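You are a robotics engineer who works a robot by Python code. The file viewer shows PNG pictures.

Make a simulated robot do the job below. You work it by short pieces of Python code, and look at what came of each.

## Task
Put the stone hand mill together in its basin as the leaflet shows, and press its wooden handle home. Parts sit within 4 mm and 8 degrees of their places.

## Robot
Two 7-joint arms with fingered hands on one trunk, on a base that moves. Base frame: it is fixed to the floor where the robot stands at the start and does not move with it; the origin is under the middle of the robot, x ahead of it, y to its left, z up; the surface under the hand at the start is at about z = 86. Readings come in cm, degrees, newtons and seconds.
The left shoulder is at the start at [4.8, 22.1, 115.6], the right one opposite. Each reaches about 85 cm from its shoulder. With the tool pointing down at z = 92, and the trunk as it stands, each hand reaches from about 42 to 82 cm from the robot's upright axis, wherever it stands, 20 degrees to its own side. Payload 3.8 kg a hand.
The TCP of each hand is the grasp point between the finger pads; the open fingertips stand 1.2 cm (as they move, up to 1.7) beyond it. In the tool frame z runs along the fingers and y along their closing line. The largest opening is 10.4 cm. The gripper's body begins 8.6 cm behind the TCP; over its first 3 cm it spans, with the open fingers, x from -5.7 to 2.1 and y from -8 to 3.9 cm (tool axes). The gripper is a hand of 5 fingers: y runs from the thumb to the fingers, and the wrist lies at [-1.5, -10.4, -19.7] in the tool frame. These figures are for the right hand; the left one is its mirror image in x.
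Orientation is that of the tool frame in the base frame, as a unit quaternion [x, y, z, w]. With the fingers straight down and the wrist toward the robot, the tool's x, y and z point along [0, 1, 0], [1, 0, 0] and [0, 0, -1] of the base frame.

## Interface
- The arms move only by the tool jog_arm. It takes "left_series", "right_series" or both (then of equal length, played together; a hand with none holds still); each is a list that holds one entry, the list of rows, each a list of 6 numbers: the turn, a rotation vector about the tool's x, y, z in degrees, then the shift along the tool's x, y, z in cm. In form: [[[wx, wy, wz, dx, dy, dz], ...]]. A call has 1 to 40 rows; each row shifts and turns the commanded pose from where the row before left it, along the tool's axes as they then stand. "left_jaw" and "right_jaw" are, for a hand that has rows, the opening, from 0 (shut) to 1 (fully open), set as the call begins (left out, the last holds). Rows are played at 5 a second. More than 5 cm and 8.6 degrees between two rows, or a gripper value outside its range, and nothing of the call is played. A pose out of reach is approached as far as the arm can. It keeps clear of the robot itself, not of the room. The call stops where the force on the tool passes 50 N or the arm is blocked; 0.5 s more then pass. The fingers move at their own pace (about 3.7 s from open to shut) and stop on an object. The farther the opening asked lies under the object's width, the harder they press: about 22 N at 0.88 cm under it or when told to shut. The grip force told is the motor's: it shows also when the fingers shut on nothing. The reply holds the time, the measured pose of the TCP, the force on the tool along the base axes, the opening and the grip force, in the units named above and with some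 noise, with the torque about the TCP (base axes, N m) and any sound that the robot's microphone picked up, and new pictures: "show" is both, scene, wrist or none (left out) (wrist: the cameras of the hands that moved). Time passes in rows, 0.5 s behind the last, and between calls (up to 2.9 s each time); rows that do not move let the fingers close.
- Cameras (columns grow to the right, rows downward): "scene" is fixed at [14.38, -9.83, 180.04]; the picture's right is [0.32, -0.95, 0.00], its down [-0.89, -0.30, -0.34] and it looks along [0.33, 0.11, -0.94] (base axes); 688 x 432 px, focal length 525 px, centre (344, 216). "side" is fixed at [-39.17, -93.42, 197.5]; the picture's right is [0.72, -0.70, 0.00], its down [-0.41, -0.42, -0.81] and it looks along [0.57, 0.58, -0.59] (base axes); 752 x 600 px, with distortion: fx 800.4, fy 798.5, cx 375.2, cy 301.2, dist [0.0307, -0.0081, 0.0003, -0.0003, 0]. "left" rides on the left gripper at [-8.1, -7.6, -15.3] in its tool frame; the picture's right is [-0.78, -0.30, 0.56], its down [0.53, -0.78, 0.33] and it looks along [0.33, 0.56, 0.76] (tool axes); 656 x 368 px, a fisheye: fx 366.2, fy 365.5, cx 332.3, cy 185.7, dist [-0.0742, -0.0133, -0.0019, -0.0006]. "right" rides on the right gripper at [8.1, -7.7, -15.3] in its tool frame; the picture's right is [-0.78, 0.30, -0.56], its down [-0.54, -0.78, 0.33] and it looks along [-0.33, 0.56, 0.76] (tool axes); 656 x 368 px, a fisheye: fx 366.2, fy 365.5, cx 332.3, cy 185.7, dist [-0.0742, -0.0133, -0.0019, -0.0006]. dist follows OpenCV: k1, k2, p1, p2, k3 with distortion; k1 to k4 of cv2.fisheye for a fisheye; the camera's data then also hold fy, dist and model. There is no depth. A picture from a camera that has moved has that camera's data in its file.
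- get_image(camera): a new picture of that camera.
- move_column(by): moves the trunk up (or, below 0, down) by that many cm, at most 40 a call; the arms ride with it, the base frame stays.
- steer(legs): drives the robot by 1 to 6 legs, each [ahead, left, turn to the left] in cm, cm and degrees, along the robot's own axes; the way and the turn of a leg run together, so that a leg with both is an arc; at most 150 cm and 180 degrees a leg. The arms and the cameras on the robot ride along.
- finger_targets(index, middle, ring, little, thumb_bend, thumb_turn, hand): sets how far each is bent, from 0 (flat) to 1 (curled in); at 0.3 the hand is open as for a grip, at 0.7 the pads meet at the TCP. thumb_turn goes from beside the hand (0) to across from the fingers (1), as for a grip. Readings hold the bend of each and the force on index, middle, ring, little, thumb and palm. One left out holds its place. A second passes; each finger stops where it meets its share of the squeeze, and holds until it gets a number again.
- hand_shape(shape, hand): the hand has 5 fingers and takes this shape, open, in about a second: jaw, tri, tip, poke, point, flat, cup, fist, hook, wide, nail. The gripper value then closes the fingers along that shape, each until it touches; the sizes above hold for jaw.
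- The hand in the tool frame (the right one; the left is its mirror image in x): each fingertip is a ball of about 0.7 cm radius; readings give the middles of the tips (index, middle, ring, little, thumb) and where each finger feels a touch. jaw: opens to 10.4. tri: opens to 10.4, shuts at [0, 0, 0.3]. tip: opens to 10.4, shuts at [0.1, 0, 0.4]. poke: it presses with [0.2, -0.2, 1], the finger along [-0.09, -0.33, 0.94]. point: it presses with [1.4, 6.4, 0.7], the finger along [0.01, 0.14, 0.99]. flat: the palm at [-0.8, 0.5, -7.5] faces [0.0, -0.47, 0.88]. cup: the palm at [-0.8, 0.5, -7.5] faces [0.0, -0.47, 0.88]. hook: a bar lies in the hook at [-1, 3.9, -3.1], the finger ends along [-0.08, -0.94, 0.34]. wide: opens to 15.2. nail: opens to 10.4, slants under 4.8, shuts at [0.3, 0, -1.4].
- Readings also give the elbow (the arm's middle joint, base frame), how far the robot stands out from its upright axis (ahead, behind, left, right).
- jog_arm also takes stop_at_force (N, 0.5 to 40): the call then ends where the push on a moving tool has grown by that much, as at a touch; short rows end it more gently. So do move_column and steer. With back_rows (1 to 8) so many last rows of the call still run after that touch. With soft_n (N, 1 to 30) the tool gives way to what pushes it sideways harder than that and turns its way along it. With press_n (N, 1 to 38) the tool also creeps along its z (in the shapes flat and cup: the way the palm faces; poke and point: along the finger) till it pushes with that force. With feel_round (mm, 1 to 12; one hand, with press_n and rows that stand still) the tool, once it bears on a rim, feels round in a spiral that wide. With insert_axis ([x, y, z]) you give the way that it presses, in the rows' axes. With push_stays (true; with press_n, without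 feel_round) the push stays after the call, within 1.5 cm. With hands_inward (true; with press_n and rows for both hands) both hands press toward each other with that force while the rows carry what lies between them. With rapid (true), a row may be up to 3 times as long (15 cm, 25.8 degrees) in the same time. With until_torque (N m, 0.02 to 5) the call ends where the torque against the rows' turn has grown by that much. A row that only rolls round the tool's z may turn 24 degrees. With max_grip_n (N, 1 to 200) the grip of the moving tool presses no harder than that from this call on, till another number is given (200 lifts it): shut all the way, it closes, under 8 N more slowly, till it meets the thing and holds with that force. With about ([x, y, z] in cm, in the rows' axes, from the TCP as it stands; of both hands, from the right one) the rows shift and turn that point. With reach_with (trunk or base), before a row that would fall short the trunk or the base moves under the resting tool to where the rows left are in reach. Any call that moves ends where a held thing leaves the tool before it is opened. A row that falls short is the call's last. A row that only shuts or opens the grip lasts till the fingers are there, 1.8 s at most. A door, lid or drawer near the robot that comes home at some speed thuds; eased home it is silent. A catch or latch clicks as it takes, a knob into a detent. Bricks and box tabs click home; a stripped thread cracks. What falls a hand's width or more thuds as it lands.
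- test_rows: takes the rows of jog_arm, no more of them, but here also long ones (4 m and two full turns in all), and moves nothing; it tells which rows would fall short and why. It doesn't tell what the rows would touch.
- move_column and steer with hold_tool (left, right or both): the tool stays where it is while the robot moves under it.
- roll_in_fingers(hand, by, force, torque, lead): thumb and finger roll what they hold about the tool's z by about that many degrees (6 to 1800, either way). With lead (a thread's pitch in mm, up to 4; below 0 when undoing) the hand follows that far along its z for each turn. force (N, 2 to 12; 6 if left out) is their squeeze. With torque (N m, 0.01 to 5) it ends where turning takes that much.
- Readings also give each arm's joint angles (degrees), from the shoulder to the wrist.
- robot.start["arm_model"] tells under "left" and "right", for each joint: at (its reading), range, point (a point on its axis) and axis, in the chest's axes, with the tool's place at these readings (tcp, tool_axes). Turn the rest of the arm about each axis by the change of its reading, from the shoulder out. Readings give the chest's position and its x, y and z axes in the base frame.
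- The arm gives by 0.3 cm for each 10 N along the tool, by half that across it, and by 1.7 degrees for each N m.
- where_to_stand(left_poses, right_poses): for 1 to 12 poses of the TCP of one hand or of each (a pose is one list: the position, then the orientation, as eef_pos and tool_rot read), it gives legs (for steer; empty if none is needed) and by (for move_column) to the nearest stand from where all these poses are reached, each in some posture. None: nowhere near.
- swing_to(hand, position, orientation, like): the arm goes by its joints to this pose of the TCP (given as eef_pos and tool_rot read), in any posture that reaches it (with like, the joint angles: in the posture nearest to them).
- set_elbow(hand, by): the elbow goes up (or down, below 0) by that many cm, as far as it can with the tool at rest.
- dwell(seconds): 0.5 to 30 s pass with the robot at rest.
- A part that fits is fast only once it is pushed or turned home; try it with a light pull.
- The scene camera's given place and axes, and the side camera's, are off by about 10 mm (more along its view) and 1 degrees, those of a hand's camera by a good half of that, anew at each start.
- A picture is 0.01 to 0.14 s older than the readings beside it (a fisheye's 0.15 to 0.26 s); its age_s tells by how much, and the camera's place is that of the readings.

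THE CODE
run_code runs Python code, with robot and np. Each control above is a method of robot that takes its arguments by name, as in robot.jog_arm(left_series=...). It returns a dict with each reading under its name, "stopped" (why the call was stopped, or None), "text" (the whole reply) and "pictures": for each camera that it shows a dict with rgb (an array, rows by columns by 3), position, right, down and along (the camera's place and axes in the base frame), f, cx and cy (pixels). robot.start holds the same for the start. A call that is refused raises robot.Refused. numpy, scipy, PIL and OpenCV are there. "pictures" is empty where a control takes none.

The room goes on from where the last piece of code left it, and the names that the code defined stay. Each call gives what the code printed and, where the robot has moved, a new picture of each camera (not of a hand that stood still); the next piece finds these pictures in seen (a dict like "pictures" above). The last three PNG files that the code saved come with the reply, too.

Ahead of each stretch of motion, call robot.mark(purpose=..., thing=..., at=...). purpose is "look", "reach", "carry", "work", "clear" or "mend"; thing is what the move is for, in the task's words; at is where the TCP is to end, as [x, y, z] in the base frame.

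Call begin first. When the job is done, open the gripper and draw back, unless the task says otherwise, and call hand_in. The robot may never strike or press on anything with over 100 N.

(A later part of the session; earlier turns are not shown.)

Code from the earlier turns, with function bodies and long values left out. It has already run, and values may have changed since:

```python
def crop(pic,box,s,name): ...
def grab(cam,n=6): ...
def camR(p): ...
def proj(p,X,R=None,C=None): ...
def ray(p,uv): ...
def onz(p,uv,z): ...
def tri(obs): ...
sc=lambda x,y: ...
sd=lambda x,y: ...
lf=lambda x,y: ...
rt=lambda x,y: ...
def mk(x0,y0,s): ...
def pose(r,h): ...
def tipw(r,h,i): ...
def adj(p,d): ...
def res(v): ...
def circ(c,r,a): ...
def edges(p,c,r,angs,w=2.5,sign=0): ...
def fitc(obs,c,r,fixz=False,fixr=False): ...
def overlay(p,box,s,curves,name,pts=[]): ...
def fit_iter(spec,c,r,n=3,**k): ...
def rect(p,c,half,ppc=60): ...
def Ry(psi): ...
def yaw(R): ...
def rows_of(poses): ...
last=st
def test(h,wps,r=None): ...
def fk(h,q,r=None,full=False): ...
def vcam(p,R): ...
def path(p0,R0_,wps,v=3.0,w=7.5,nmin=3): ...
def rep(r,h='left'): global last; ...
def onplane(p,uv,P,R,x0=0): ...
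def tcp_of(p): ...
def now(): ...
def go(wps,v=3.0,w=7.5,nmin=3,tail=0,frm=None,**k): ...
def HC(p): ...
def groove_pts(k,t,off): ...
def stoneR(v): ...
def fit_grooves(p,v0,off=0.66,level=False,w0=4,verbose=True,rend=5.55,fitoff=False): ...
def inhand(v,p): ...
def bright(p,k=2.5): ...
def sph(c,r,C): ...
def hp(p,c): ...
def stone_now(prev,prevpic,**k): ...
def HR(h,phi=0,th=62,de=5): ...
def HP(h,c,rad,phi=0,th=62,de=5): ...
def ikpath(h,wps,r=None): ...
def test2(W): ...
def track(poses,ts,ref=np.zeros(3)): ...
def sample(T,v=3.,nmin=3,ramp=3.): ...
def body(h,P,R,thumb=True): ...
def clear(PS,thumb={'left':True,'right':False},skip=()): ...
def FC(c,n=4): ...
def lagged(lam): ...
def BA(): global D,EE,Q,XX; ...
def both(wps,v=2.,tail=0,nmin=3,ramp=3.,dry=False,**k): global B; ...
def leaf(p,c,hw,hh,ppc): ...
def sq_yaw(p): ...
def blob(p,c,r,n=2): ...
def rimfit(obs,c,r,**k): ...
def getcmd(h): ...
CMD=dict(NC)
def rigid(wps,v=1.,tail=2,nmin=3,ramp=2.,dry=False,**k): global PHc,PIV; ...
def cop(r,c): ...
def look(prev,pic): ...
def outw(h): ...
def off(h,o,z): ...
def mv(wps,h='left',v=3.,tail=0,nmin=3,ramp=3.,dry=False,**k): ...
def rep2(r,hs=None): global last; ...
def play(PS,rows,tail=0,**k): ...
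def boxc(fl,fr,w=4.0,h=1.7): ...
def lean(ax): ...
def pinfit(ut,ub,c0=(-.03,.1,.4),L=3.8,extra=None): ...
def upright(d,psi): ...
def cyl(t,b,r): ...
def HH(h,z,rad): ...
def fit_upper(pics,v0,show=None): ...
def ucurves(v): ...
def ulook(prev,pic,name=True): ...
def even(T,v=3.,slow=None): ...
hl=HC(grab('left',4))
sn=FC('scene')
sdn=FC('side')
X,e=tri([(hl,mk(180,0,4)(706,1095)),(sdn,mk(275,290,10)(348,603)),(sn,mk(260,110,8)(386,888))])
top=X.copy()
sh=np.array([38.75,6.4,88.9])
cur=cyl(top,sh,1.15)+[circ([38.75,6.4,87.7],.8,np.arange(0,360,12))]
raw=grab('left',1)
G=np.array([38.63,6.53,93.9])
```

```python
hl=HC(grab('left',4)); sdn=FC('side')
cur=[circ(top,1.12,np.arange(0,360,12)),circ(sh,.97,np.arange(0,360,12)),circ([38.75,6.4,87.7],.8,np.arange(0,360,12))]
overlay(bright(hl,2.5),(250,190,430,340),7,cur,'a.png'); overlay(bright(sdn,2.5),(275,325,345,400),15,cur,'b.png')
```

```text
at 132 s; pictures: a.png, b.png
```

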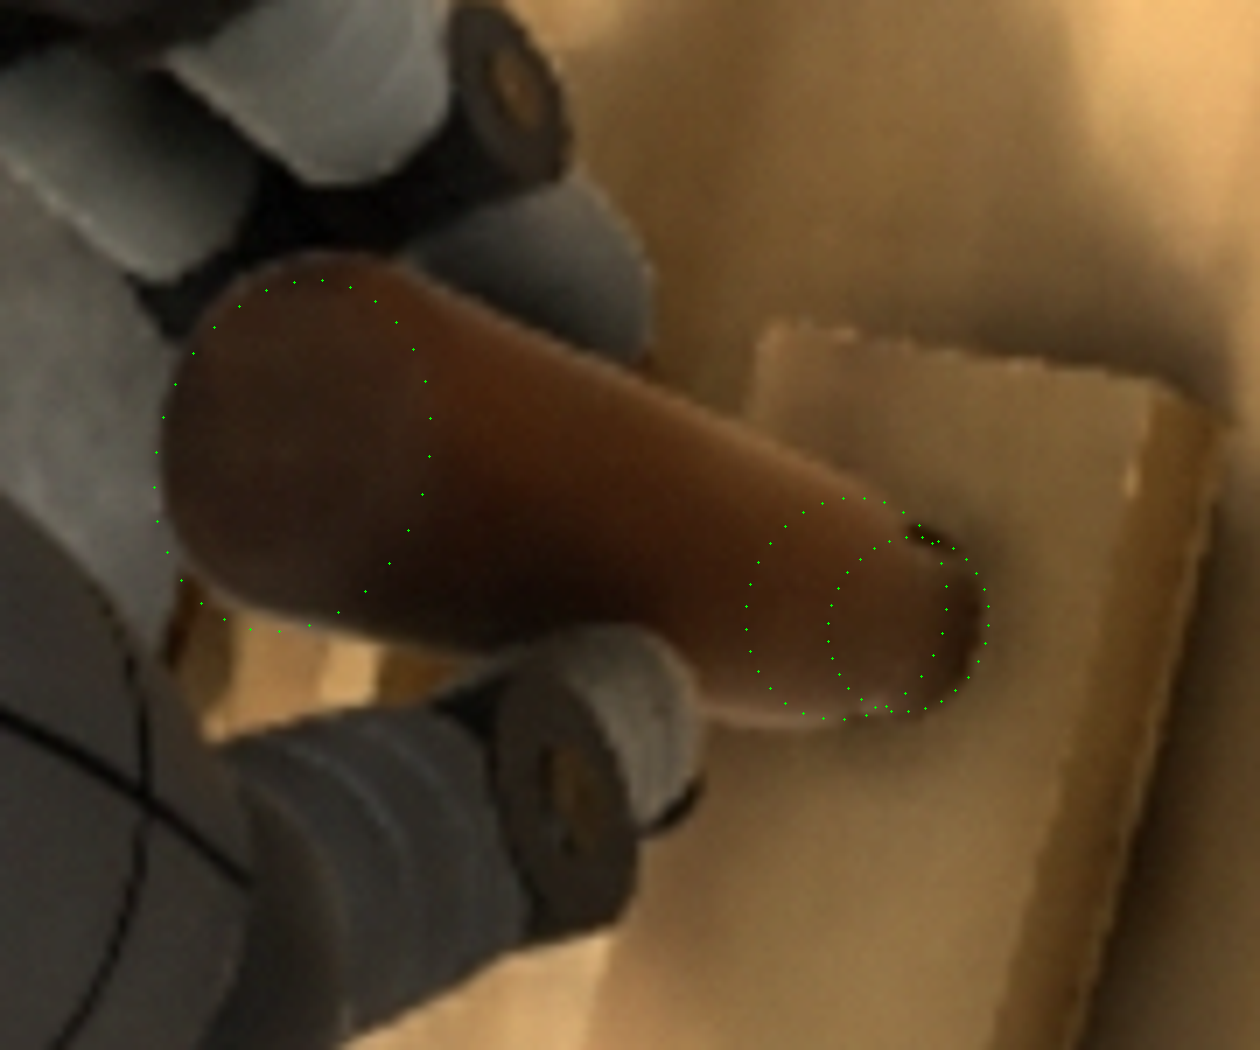

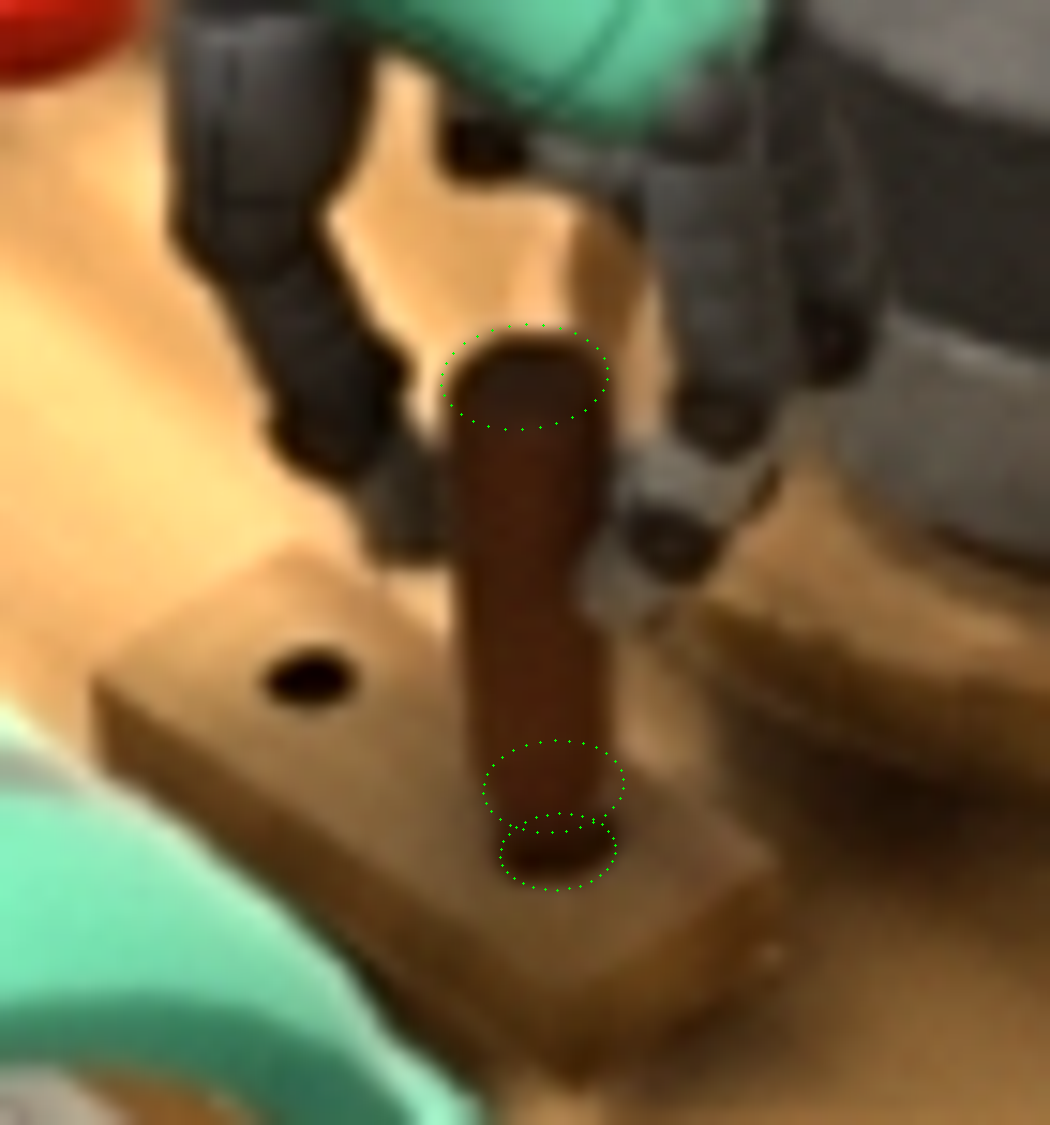

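```python
hh,rr=blob(sn,[52.85,4.9,96.3],.82); print(hh,rr)
print(tri([(sn,mk(260,110,8)(668,349)),(sdn,mk(275,290,10)(906,329))]))
robot.mark(purpose='carry',thing='wooden handle',at=[52.85,4.9,104.6])
r=mv([(G+[0,0,3.2],-50)],v=.6,tail=0)
hl=HC(grab('left',2)); sdn=FC('side')
crop(bright(hl,2.5),(250,190,430,340),7,'a.png'); crop(bright(sdn,2.5),(275,315,345,400),13,'b.png')
```

```text
[52.89  4.87 96.3 ] 0.804520211293766
(array([52.84,  4.85, 96.42]), [array([0., 0.]), array([-0. , -0.1])])
t 134.1 stopped None
  left [38.61  6.46 97.11] dev [-0.02 -0.07  0.01] [-0.15  0.07 -0.01] F [0.4, 0.9, -0.2] ff [10.5, 11.5, 0.0, 0.0, 20.1, 0.0]
     tips [[-1.02, 1.5, 0.42], [0.83, 1.39, 0.44], [2.55, -0.41, -6.57], [3.67, -0.56, -7.02], [0.01, -1.56, 0.34]] touch [[-0.76, 1.13, 0.42], [0.51, 0.95, 0.49], None, None, [-0.09, -0.97, 0.27]] elbow [21.33, 45.36, 108.96] q [71.7, 57.5, -61.5, 135.5, 69.8, -70.0, 24.8]
  width 1.39 grip 22.0
at 134 s; pictures: scene, left, side, a.png, b.png
```

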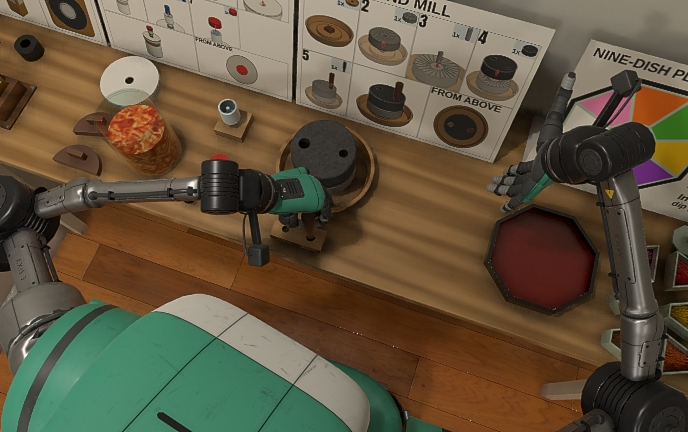

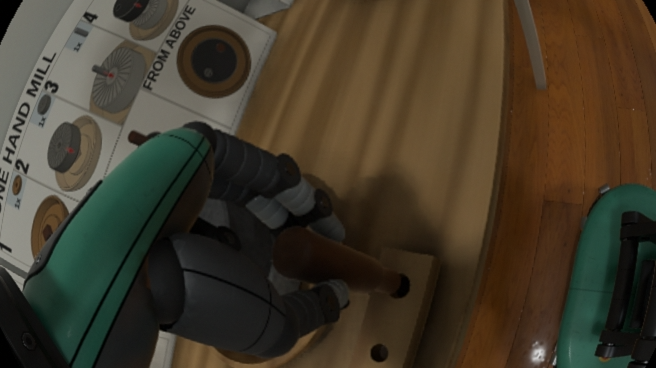

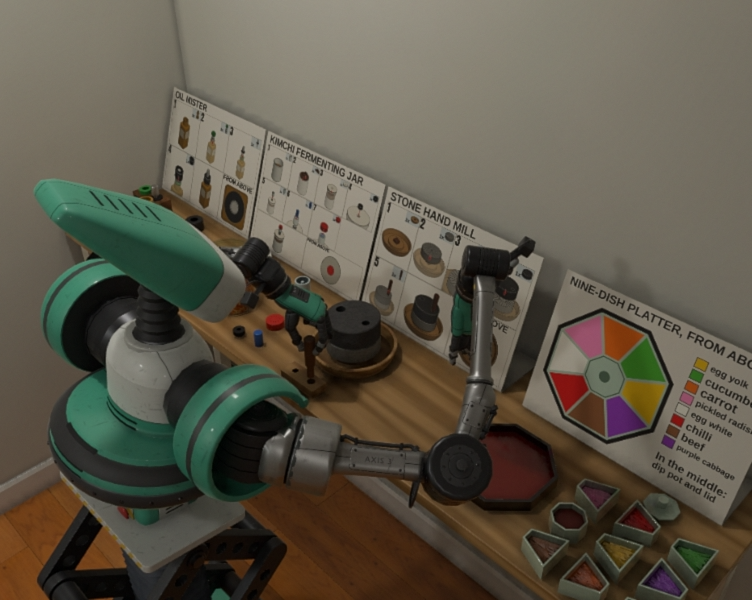

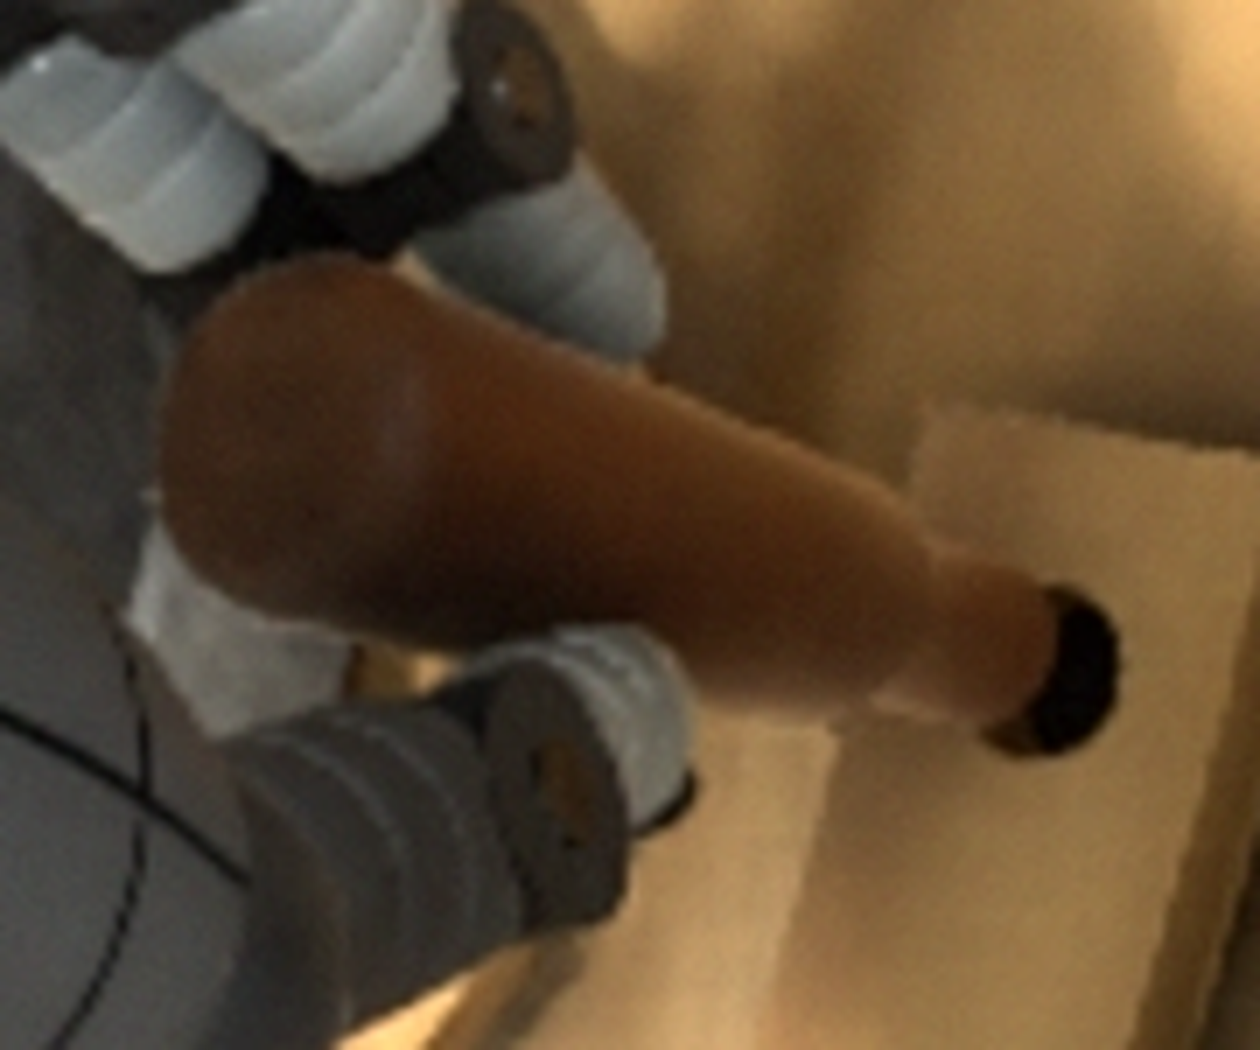

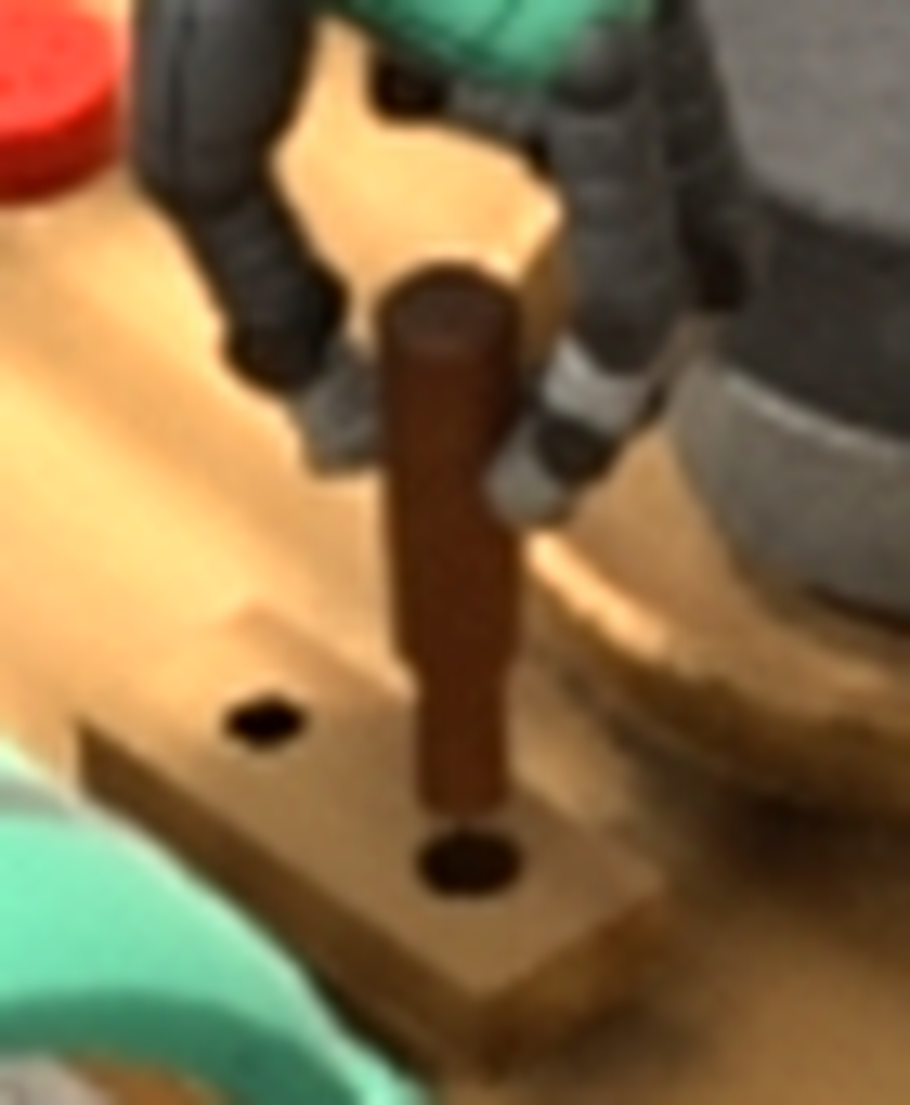

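```python
hl=HC(grab('left',4)); sdn=FC('side'); rn=FC('right'); sn=FC('scene')
a=mk(250,190,7); b=mk(275,315,13)
T,e1=tri([(hl,a(300,432)),(sdn,b(448,312))]); B,e2=tri([(hl,a(985,645)),(sdn,b(463,785))]); print(T,e1,B,e2,np.linalg.norm(T-B))
def hm(T,B,sl=6.7):
    d=(B-T)/np.linalg.norm(B-T); S=T+sl*d
    return [cyl(T,B,1.12)[0],cyl(S,B,.97)[0],cyl(S,B,.7)[1]]
cur=hm(T,B)
overlay(bright(hl,2),(250,190,430,340),7,cur,'a.png'); overlay(bright(sdn,2.5),(275,315,345,400),13,cur,'b.png')
u=proj(rn,(T+B)/2)[0].astype(int); print(u)
overlay(bright(rn,2),(u[0]-60,u[1]-60,u[0]+60,u[1]+60),9,cur,'c.png')
p,R=CMD['left']; print(R.inv().apply(T-p),R.inv().apply(B-p))
```

```text
[38.66  6.19 99.29] [array([ 0.7, -0.1]), array([ 0. , -0.2])] [38.43  6.38 89.7 ] [array([ 0.2, -0.1]), array([-0. , -0.1])] 9.588976336530049
[359 337]
[-0.19  0.28 -2.19] [-0.25 -0.01  7.4 ]
at 134 s; pictures: a.png, b.png, c.png
```

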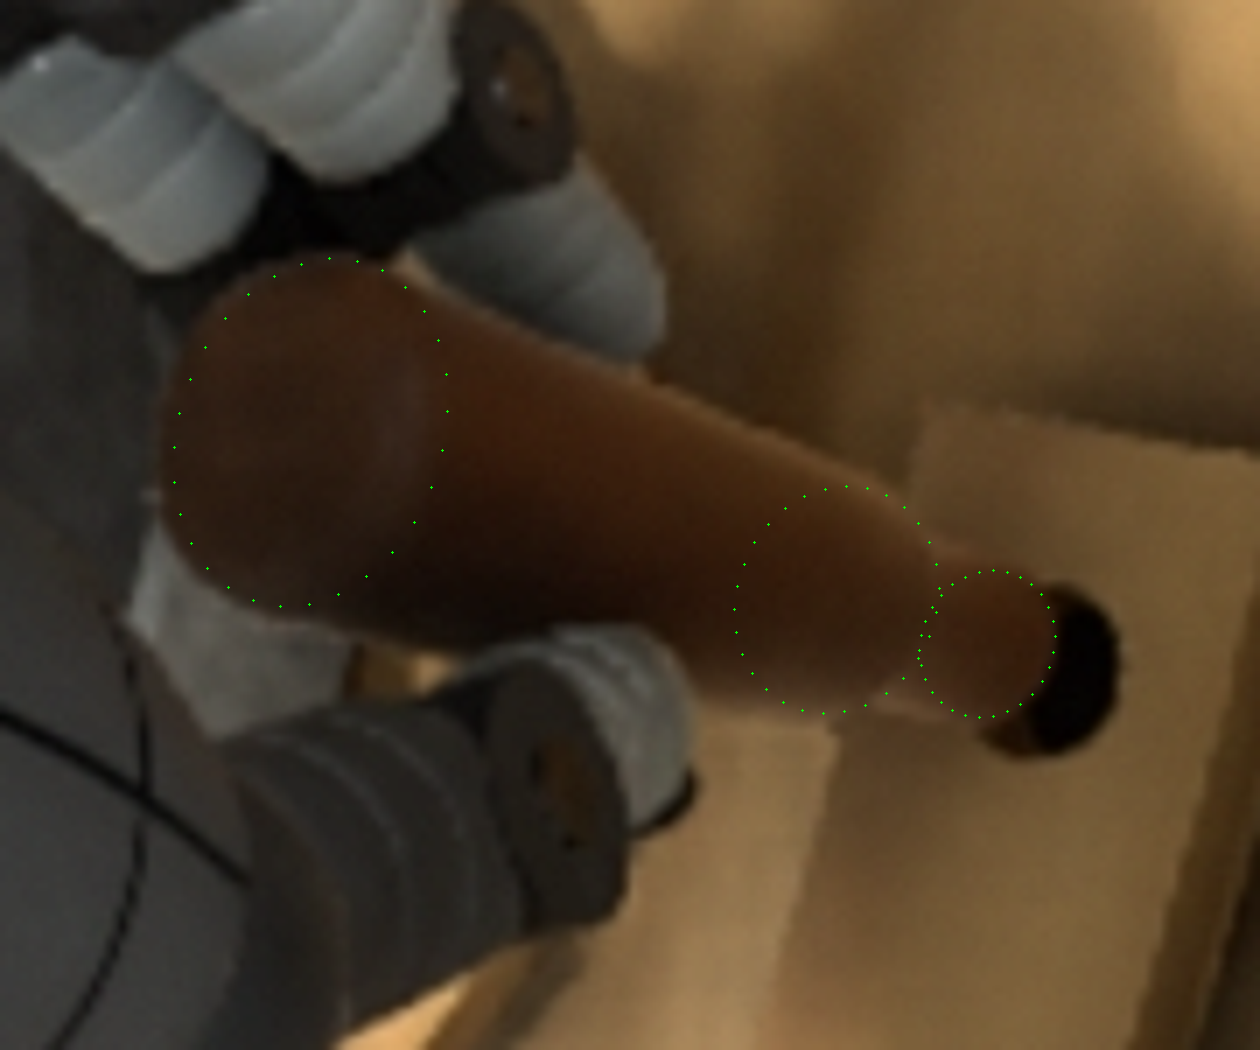

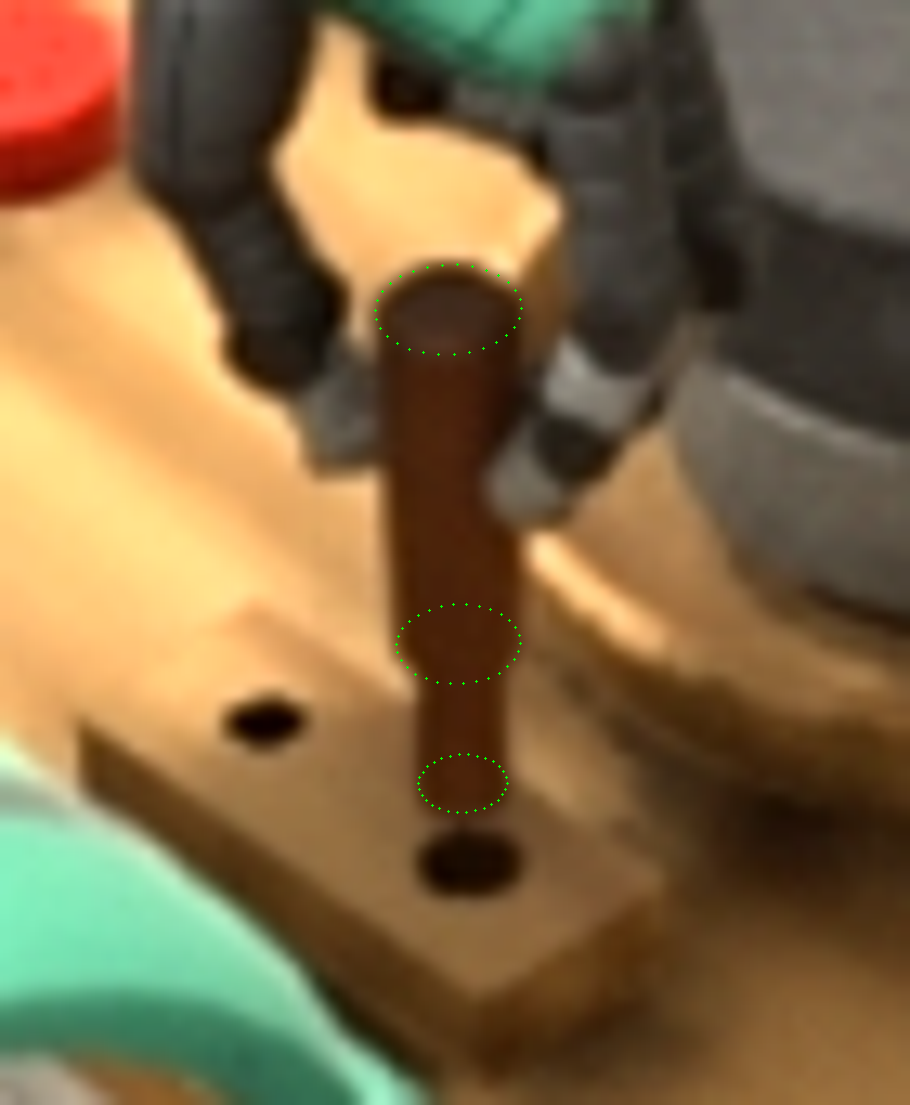

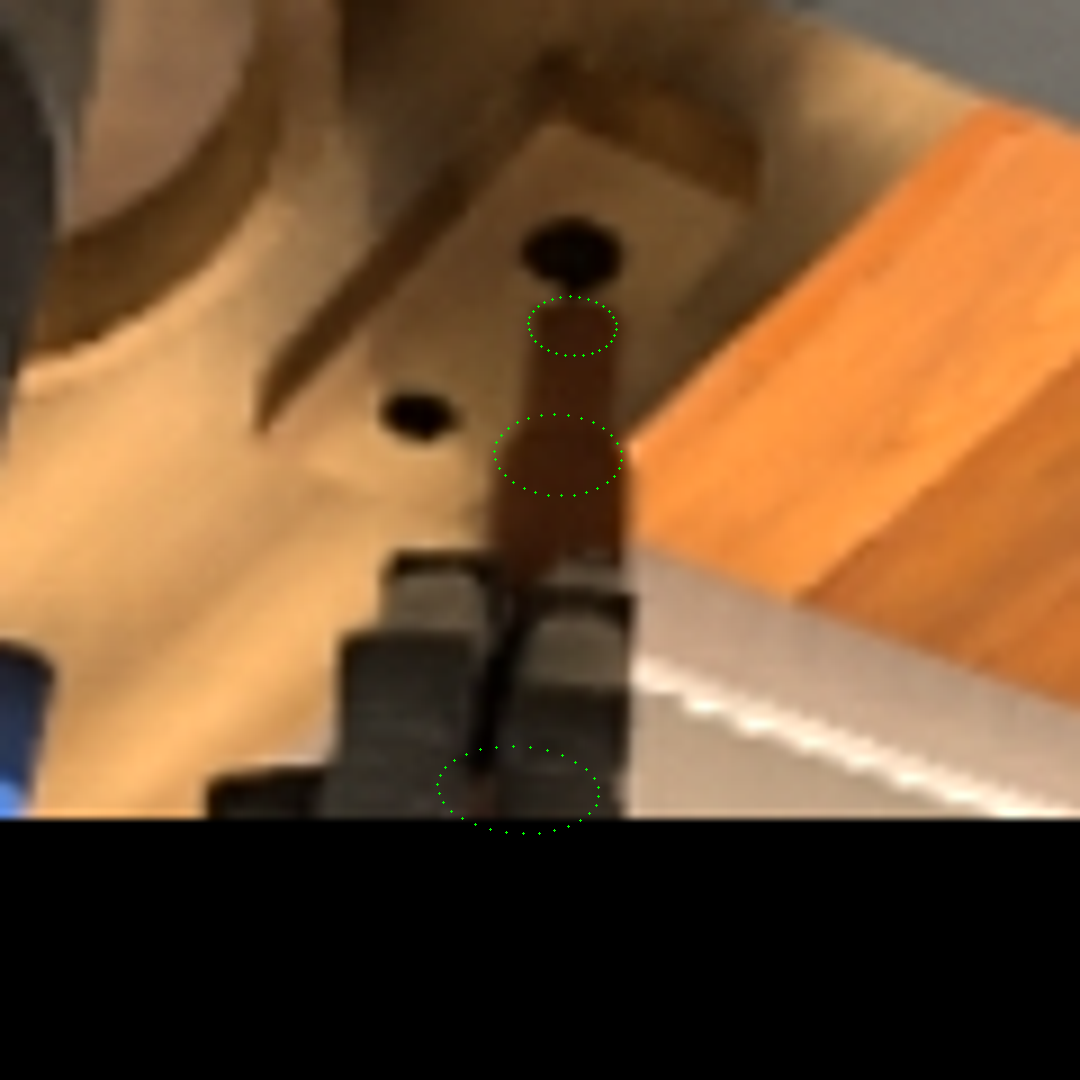

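```python
Tt=np.array([-.17,.25,-2.25]); Bt=np.array([-.22,-.01,7.4]); dt=(Bt-Tt)/np.linalg.norm(Bt-Tt)
HH=np.array([52.87,4.87,96.33])
print([j['range'] for j in robot.start['arm_model']['left']['joints']] if 'joints' in robot.start['arm_model']['left'] else robot.start['arm_model']['left'])
for psi in(-50,-40,-30):
    Ru=upright(dt,psi); P=HH+[0,0,.8]-Ru.apply(Bt)
    wps=[([39.6,6.45,101.5],-50),([44,6.0,105.6],(psi-50)/2),([50,5.2,106.0],Ru),(P,Ru)]
    PS,rows=mv(wps,v=2.2,dry=True)
    t=robot.test_rows(left_series=[rows['left']]); print(psi,P,len(rows['left']),t['text'][:400])
print(np.array([p+R.apply(Bt) for p,R in PS['left']]))
```

```text
{'at': [67.47, 50.34, -17.57, 116.59, 60.19, -113.85, 34.43], 'range': [[-66.0, 170.0], [-23.0, 147.0], [-147.0, 147.0], [2.0, 144.0], [-164.0, 164.0], [-115.0, 115.0], [-172.0, 172.0]], 'point': [[3.97, 15.21, 0.02], [3.97, 22.11, 0.02], [9.13, 28.85, -2.12], [22.9, 44.02, -4.77], [27.9, 40.37, 4.21], [33.57, 28.84, 22.44], [37.43, 28.84, 18.52]], 'axis': [[0.0, -1.0, 0.0], [0.3828, 0.0, 0.9238], [-0.5896, -0.7698, 0.2443], [0.5624, -0.6085, -0.5599], [-0.2544, 0.517, -0.8173], [-0.4031, -0.8249, -0.3963], [-0.7011, 0.0, 0.7131]], 'slides': [False, False, False, False, False, False, False], 'tcp': [46.51, 27.34, 4.25], 'tool_axes': [[-0.0001, 1.0, -0.0001], [0.9914, 0.0001, 0.1308], [0.1308, -0.0001, -0.9914]]}
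-50 [ 52.89   5.13 104.53] 13 every row is in reach
left fingertips at the last pose, as now bent (base frame): [[53.2, 3.4, 104.2], [54.5, 4.6, 104.2], [54.5, 7.2, 111.1], [55.4, 8.0, 111.5], [52.0, 6.3, 104.2]]
-40 [ 52.84   5.13 104.53] 12 every row is in reach
left fingertips at the last pose, as now bent (base frame): [[53.5, 3.4, 104.1], [54.6, 4.9, 104.2], [54.1, 7.4, 111.1], [54.8, 8.4, 111.5], [51.8, 6.1, 104.2]]
-30 [ 52.8    5.12 104.53] 12 every row is in reach
left fingertips at the last pose, as now bent (base frame): [[53.7, 3.5, 104.2], [54.5, 5.1, 104.2], [53.6, 7.6, 111.1], [54.1, 8.7, 111.5], [51.6, 5.9, 104.2]]
[[38.46  6.4  89.7 ]
 [38.5   6.39 90.47]
 [38.74  6.37 91.93]
 [39.32  6.33 93.84]
 [40.23  6.24 95.51]
 [41.68  6.08 97.07]
 [43.34  5.9  98.07]
 [45.07  5.66 98.35]
 [47.07  5.31 98.5 ]
 [49.13  5.02 98.59]
 [51.03  4.91 98.36]
 [52.26  4.88 97.58]
 [52.87  4.87 97.13]]
at 134 s; pictures: scene, side
```

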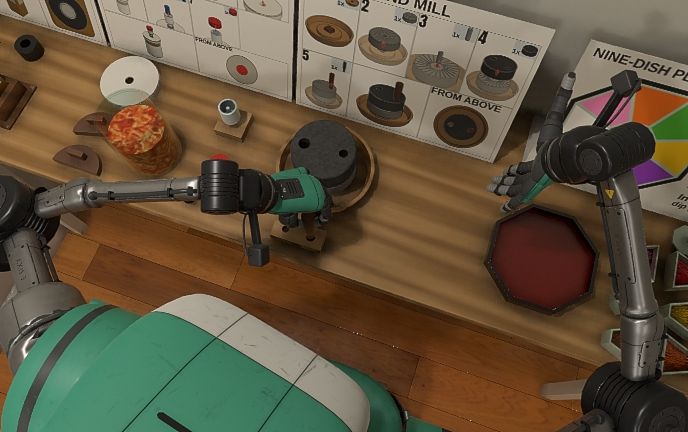

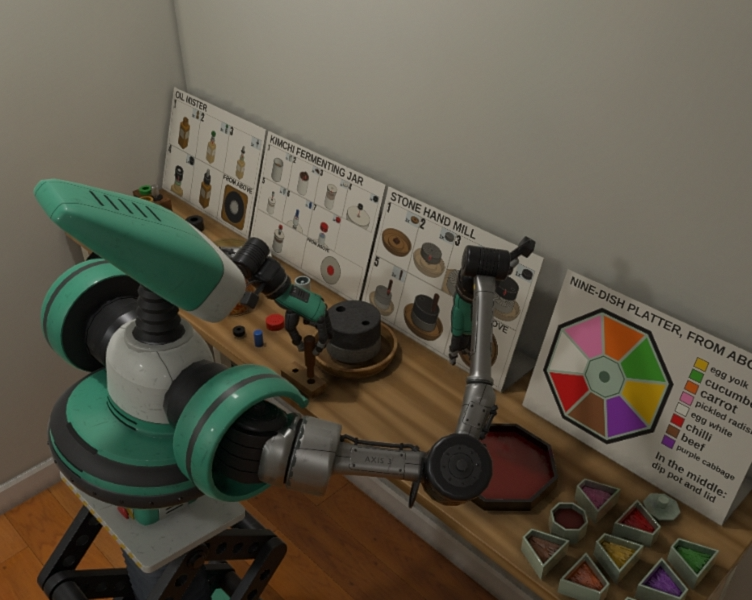

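```python
psi=-50; Ru=upright(dt,psi); P=HH+[0,0,.8]-Ru.apply(Bt)
robot.mark(purpose='carry',thing='wooden handle',at=P.tolist())
r=mv([([39.6,6.45,101.5],-50),([44,6.0,105.6],-50),([50,5.3,106.0],Ru),(P,Ru)],v=2.2,tail=1)
hl=HC(grab('left',4)); sdn=FC('side'); rn=FC('right'); sn=FC('scene')
A_=np.arange(0,360,12)
def show(T,B,k=2):
    cur=hm(T,B)+[circ(HH,.8,A_)]
    overlay(bright(hl,k),(250,190,430,340),7,cur,'a.png'); overlay(bright(sdn,2.5),(330,260,400,340),14,cur,'b.png')
    overlay(bright(rn,k),(210,268,310,368),11,cur,'c.png')
p,R=CMD['left']; show(p+R.apply(Tt),p+R.apply(Bt))
```

```text
t 137.2 stopped None
  left [ 53.1    4.97 104.47] dev [ 0.21 -0.16 -0.06] [ 0.01 -0.11 -0.23] F [0.5, 0.2, -0.2] ff [13.6, 11.9, 0.0, 0.0, 21.1, 0.0]
     tips [[-0.87, 1.53, 0.37], [0.81, 1.33, 0.43], [2.55, -0.41, -6.57], [3.67, -0.56, -7.02], [-0.1, -1.42, 0.25]] touch [[-0.69, 1.24, 0.35], [0.51, 0.95, 0.53], None, None, [-0.2, -1.01, 0.35]] elbow [28.59, 38.3, 111.23] q [83.6, 39.2, -59.2, 101.9, 77.7, -75.2, 7.6]
  width 1.4 grip 22.0
at 137 s; pictures: scene, left, side, a.png, b.png, c.png
```

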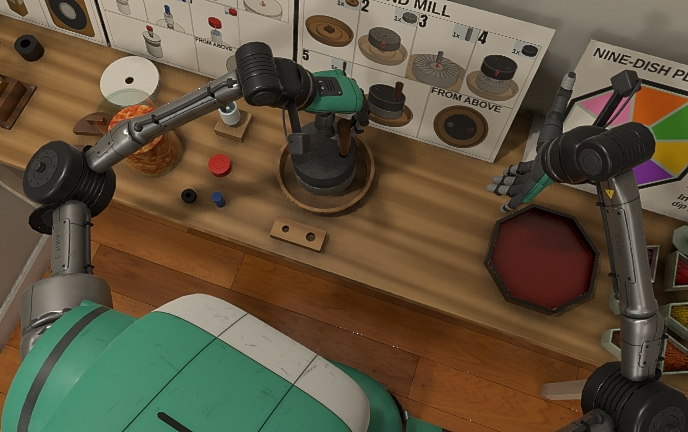

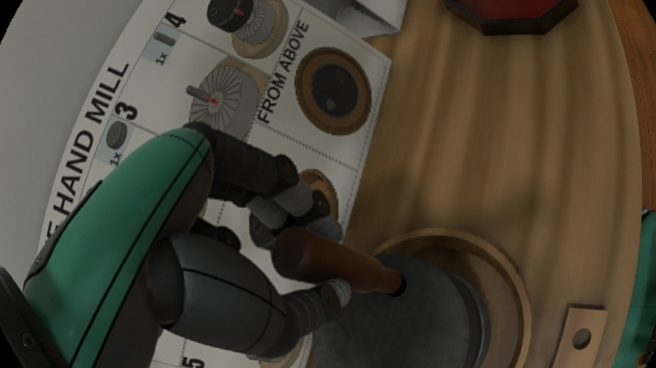

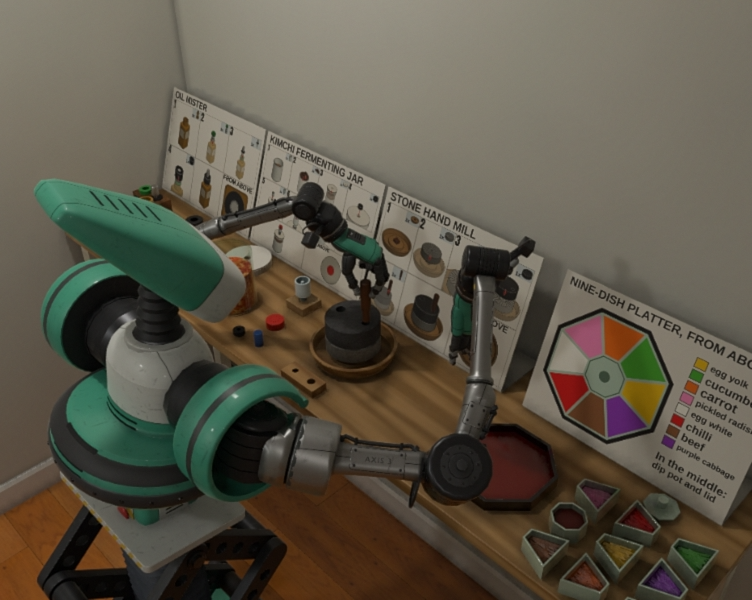

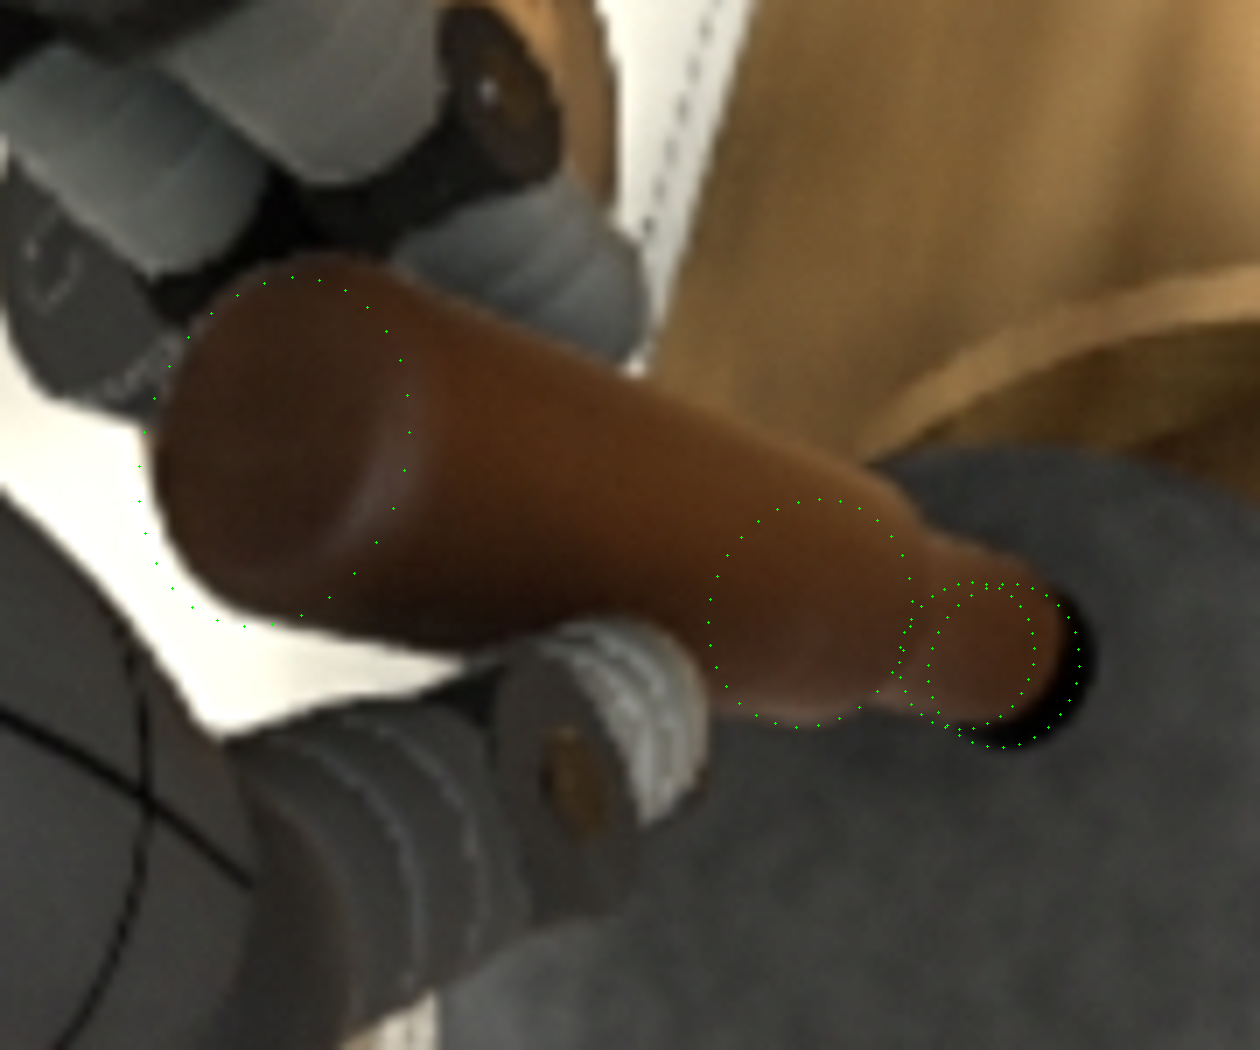

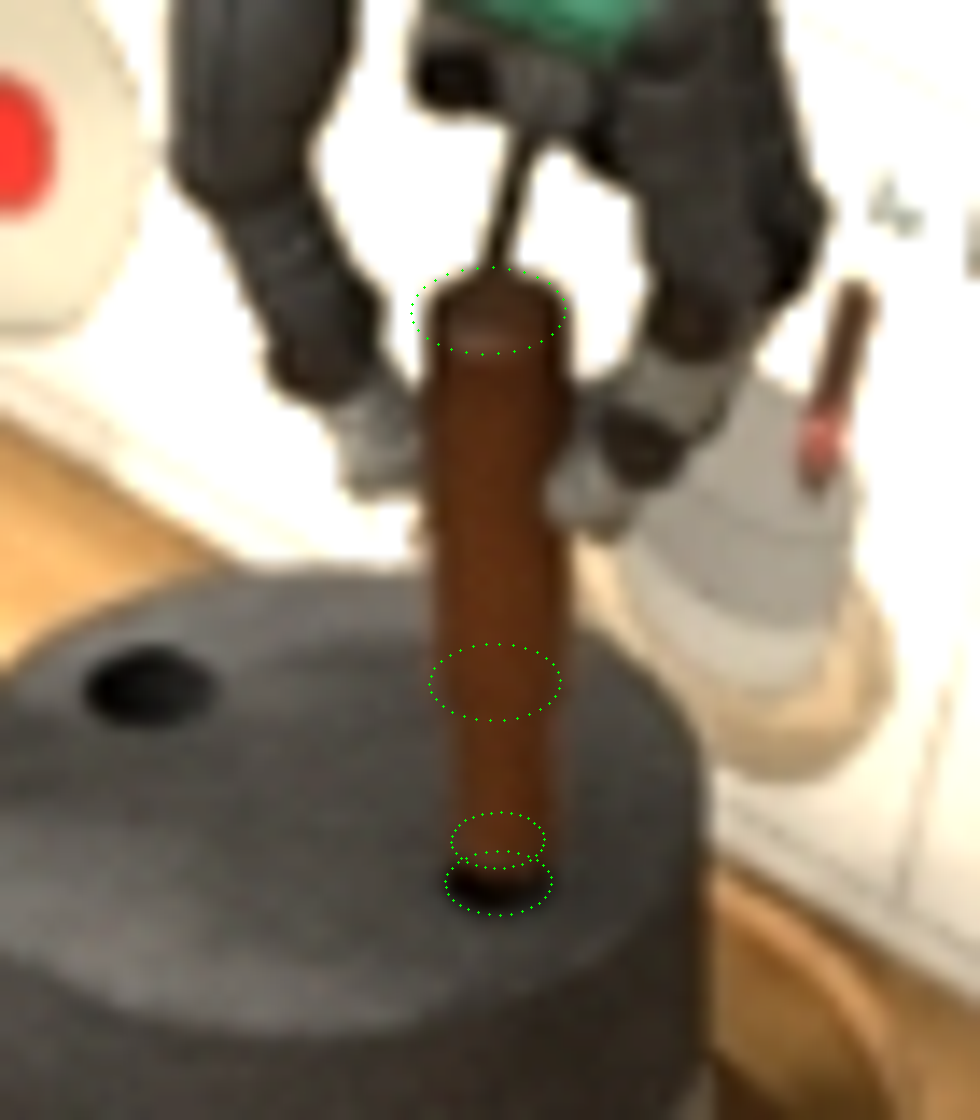

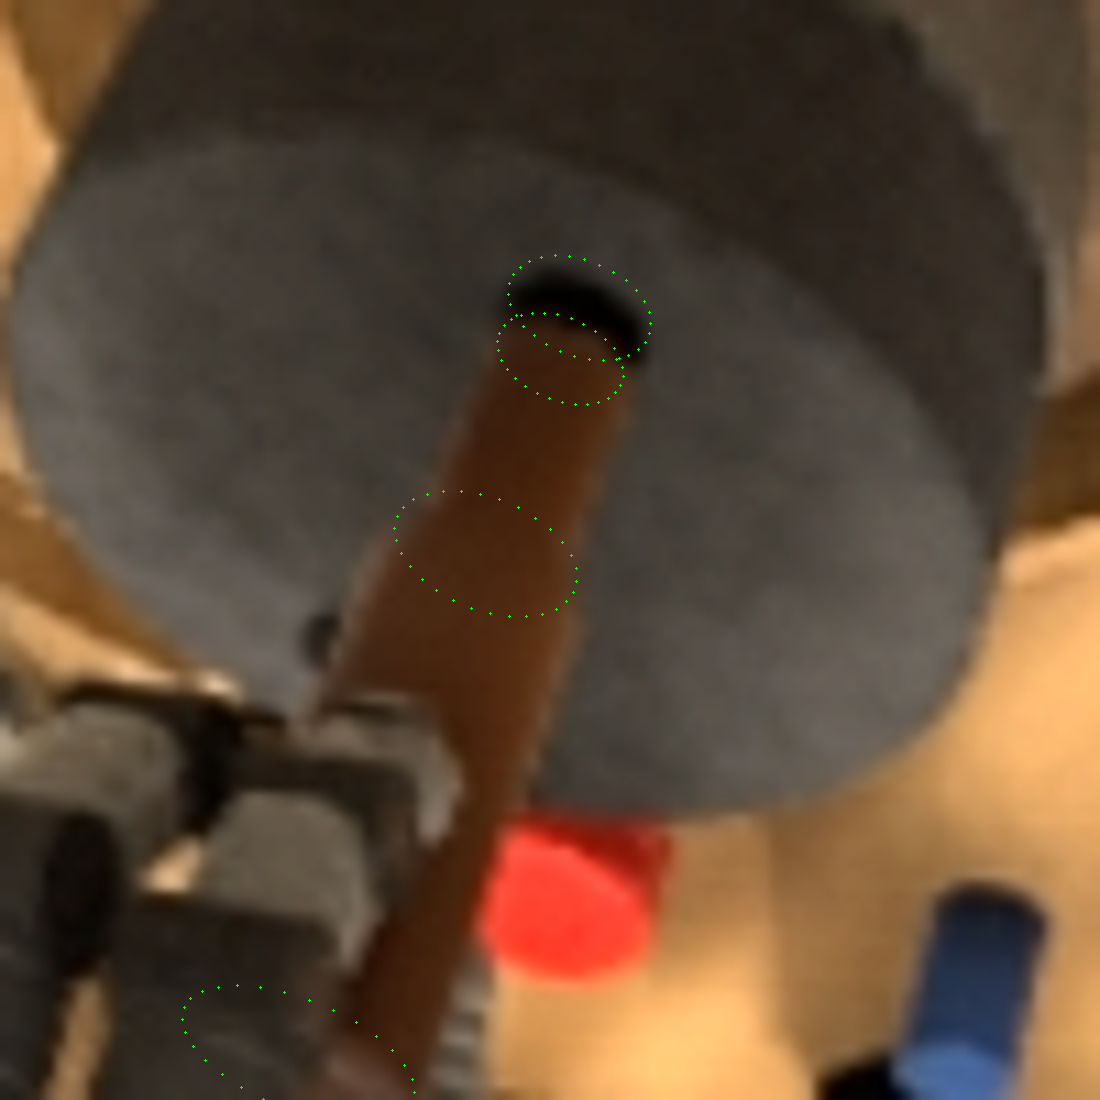

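```python
a=mk(250,190,7); b=mk(330,260,14); c=mk(210,268,11)
Bm,e=tri([(hl,a(991,642)),(sdn,b(505,851)),(rn,c(565,362))]); Hm,e2=tri([(hl,a(1018,666)),(sdn,b(499,881)),(rn,c(576,320))]); Tm,e3=tri([(hl,a(291,432)),(sdn,b(497,313))])
print(Bm,e,'\n',Hm,e2,'\n',Bm-Hm,Tm,e3,Tm-Bm)
crop(bright(sn,2),(315,100,375,175),14,'a.png')
overlay(bright(sn,2),(315,100,375,175),14,hm(Tm,Bm)+[circ(Hm,.8,A_)],'a.png')
```

```text
[52.76  4.7  97.14] [array([-1.5, -0.1]), array([-0.3, -0.2]), array([ 0.9, -0.5])] 
 [52.79  4.86 96.42] [array([-1.7, -0.1]), array([-0.2, -0. ]), array([ 0.8, -0.2])] 
 [-0.03 -0.15  0.72] [ 52.82   4.7  106.79] [array([-1.5, -0.8]), array([-0.2,  0.2])] [0.05 0.   9.65]
at 137 s; pictures: a.png
```

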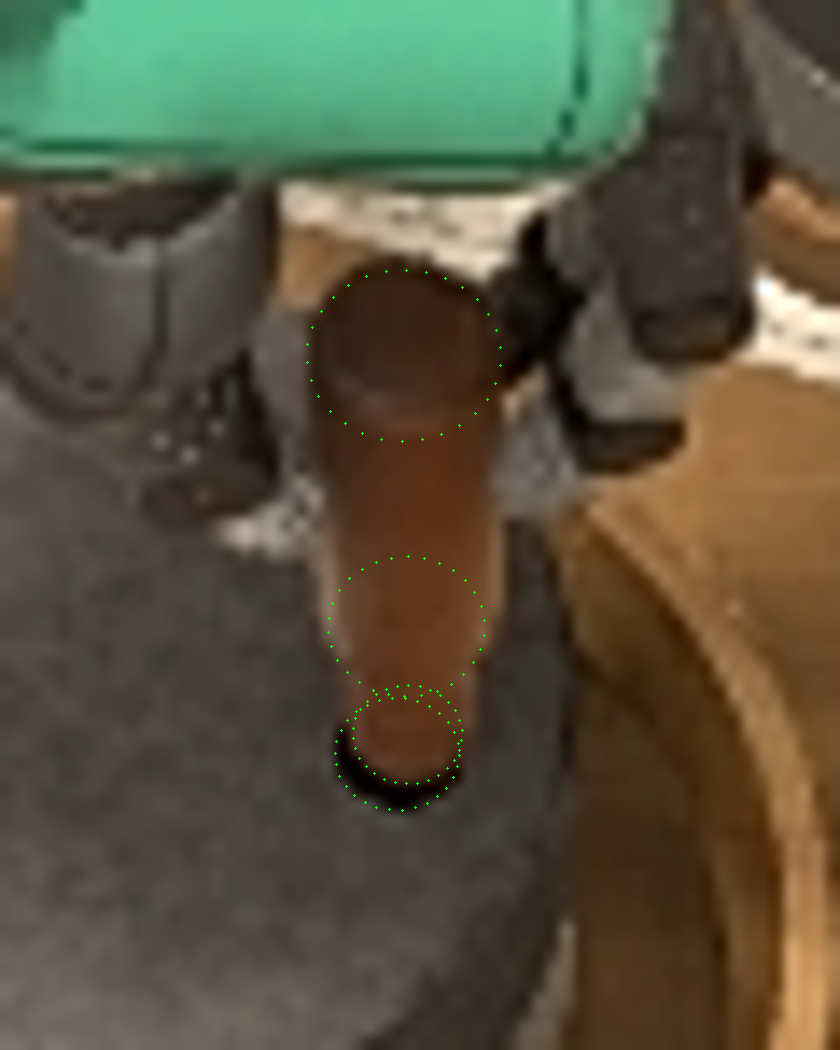

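```python
P1=P+[.02,.17,0]
robot.mark(purpose='carry',thing='wooden handle',at=(P1+[0,0,-3.6]).tolist())
r=mv([(P1+[0,0,-.3],Ru),(P1+[0,0,-1],Ru),(P1+[0,0,-3.6],Ru)],v=.3,stop_at_force=6)
hl=HC(grab('left',4)); sdn=FC('side'); rn=FC('right'); sn=FC('scene')
p,R=CMD['left']; print(p); show(p+R.apply(Tt),p+R.apply(Bt))
```

```text
t 139.7 stopped stopped in row 10 (left hand): the force on the tool changed by as much as was asked; the commanded pose now lies on the row's line, as far along as the tool got
  left [ 53.18   5.42 102.51] dev [0.27 0.12 1.58] [ 0.08  0.03 -0.12] F [-0.1, -1.0, -4.3] ff [13.3, 12.2, 0.1, 0.1, 20.5, 0.0]
     tips [[-0.85, 1.47, 0.29], [0.81, 1.33, 0.43], [2.55, -0.41, -6.57], [3.67, -0.56, -7.02], [-0.1, -1.42, 0.25]] touch [[-0.66, 1.02, 0.27], [0.47, 0.98, 0.52], None, None, [-0.1, -1.02, 0.29]] elbow [28.17, 39.35, 110.62] q [82.3, 40.6, -60.8, 102.8, 77.2, -72.7, 7.3]
   ["stopped in row 10 (left hand): the force on the tool changed by as much as was asked; the commanded pose now lies on the row's line, as far along as the tool got"]
  width 1.38 grip 22.1
[ 53.01   5.34 102.83]
at 140 s; pictures: scene, left, side, a.png, b.png, c.png
```

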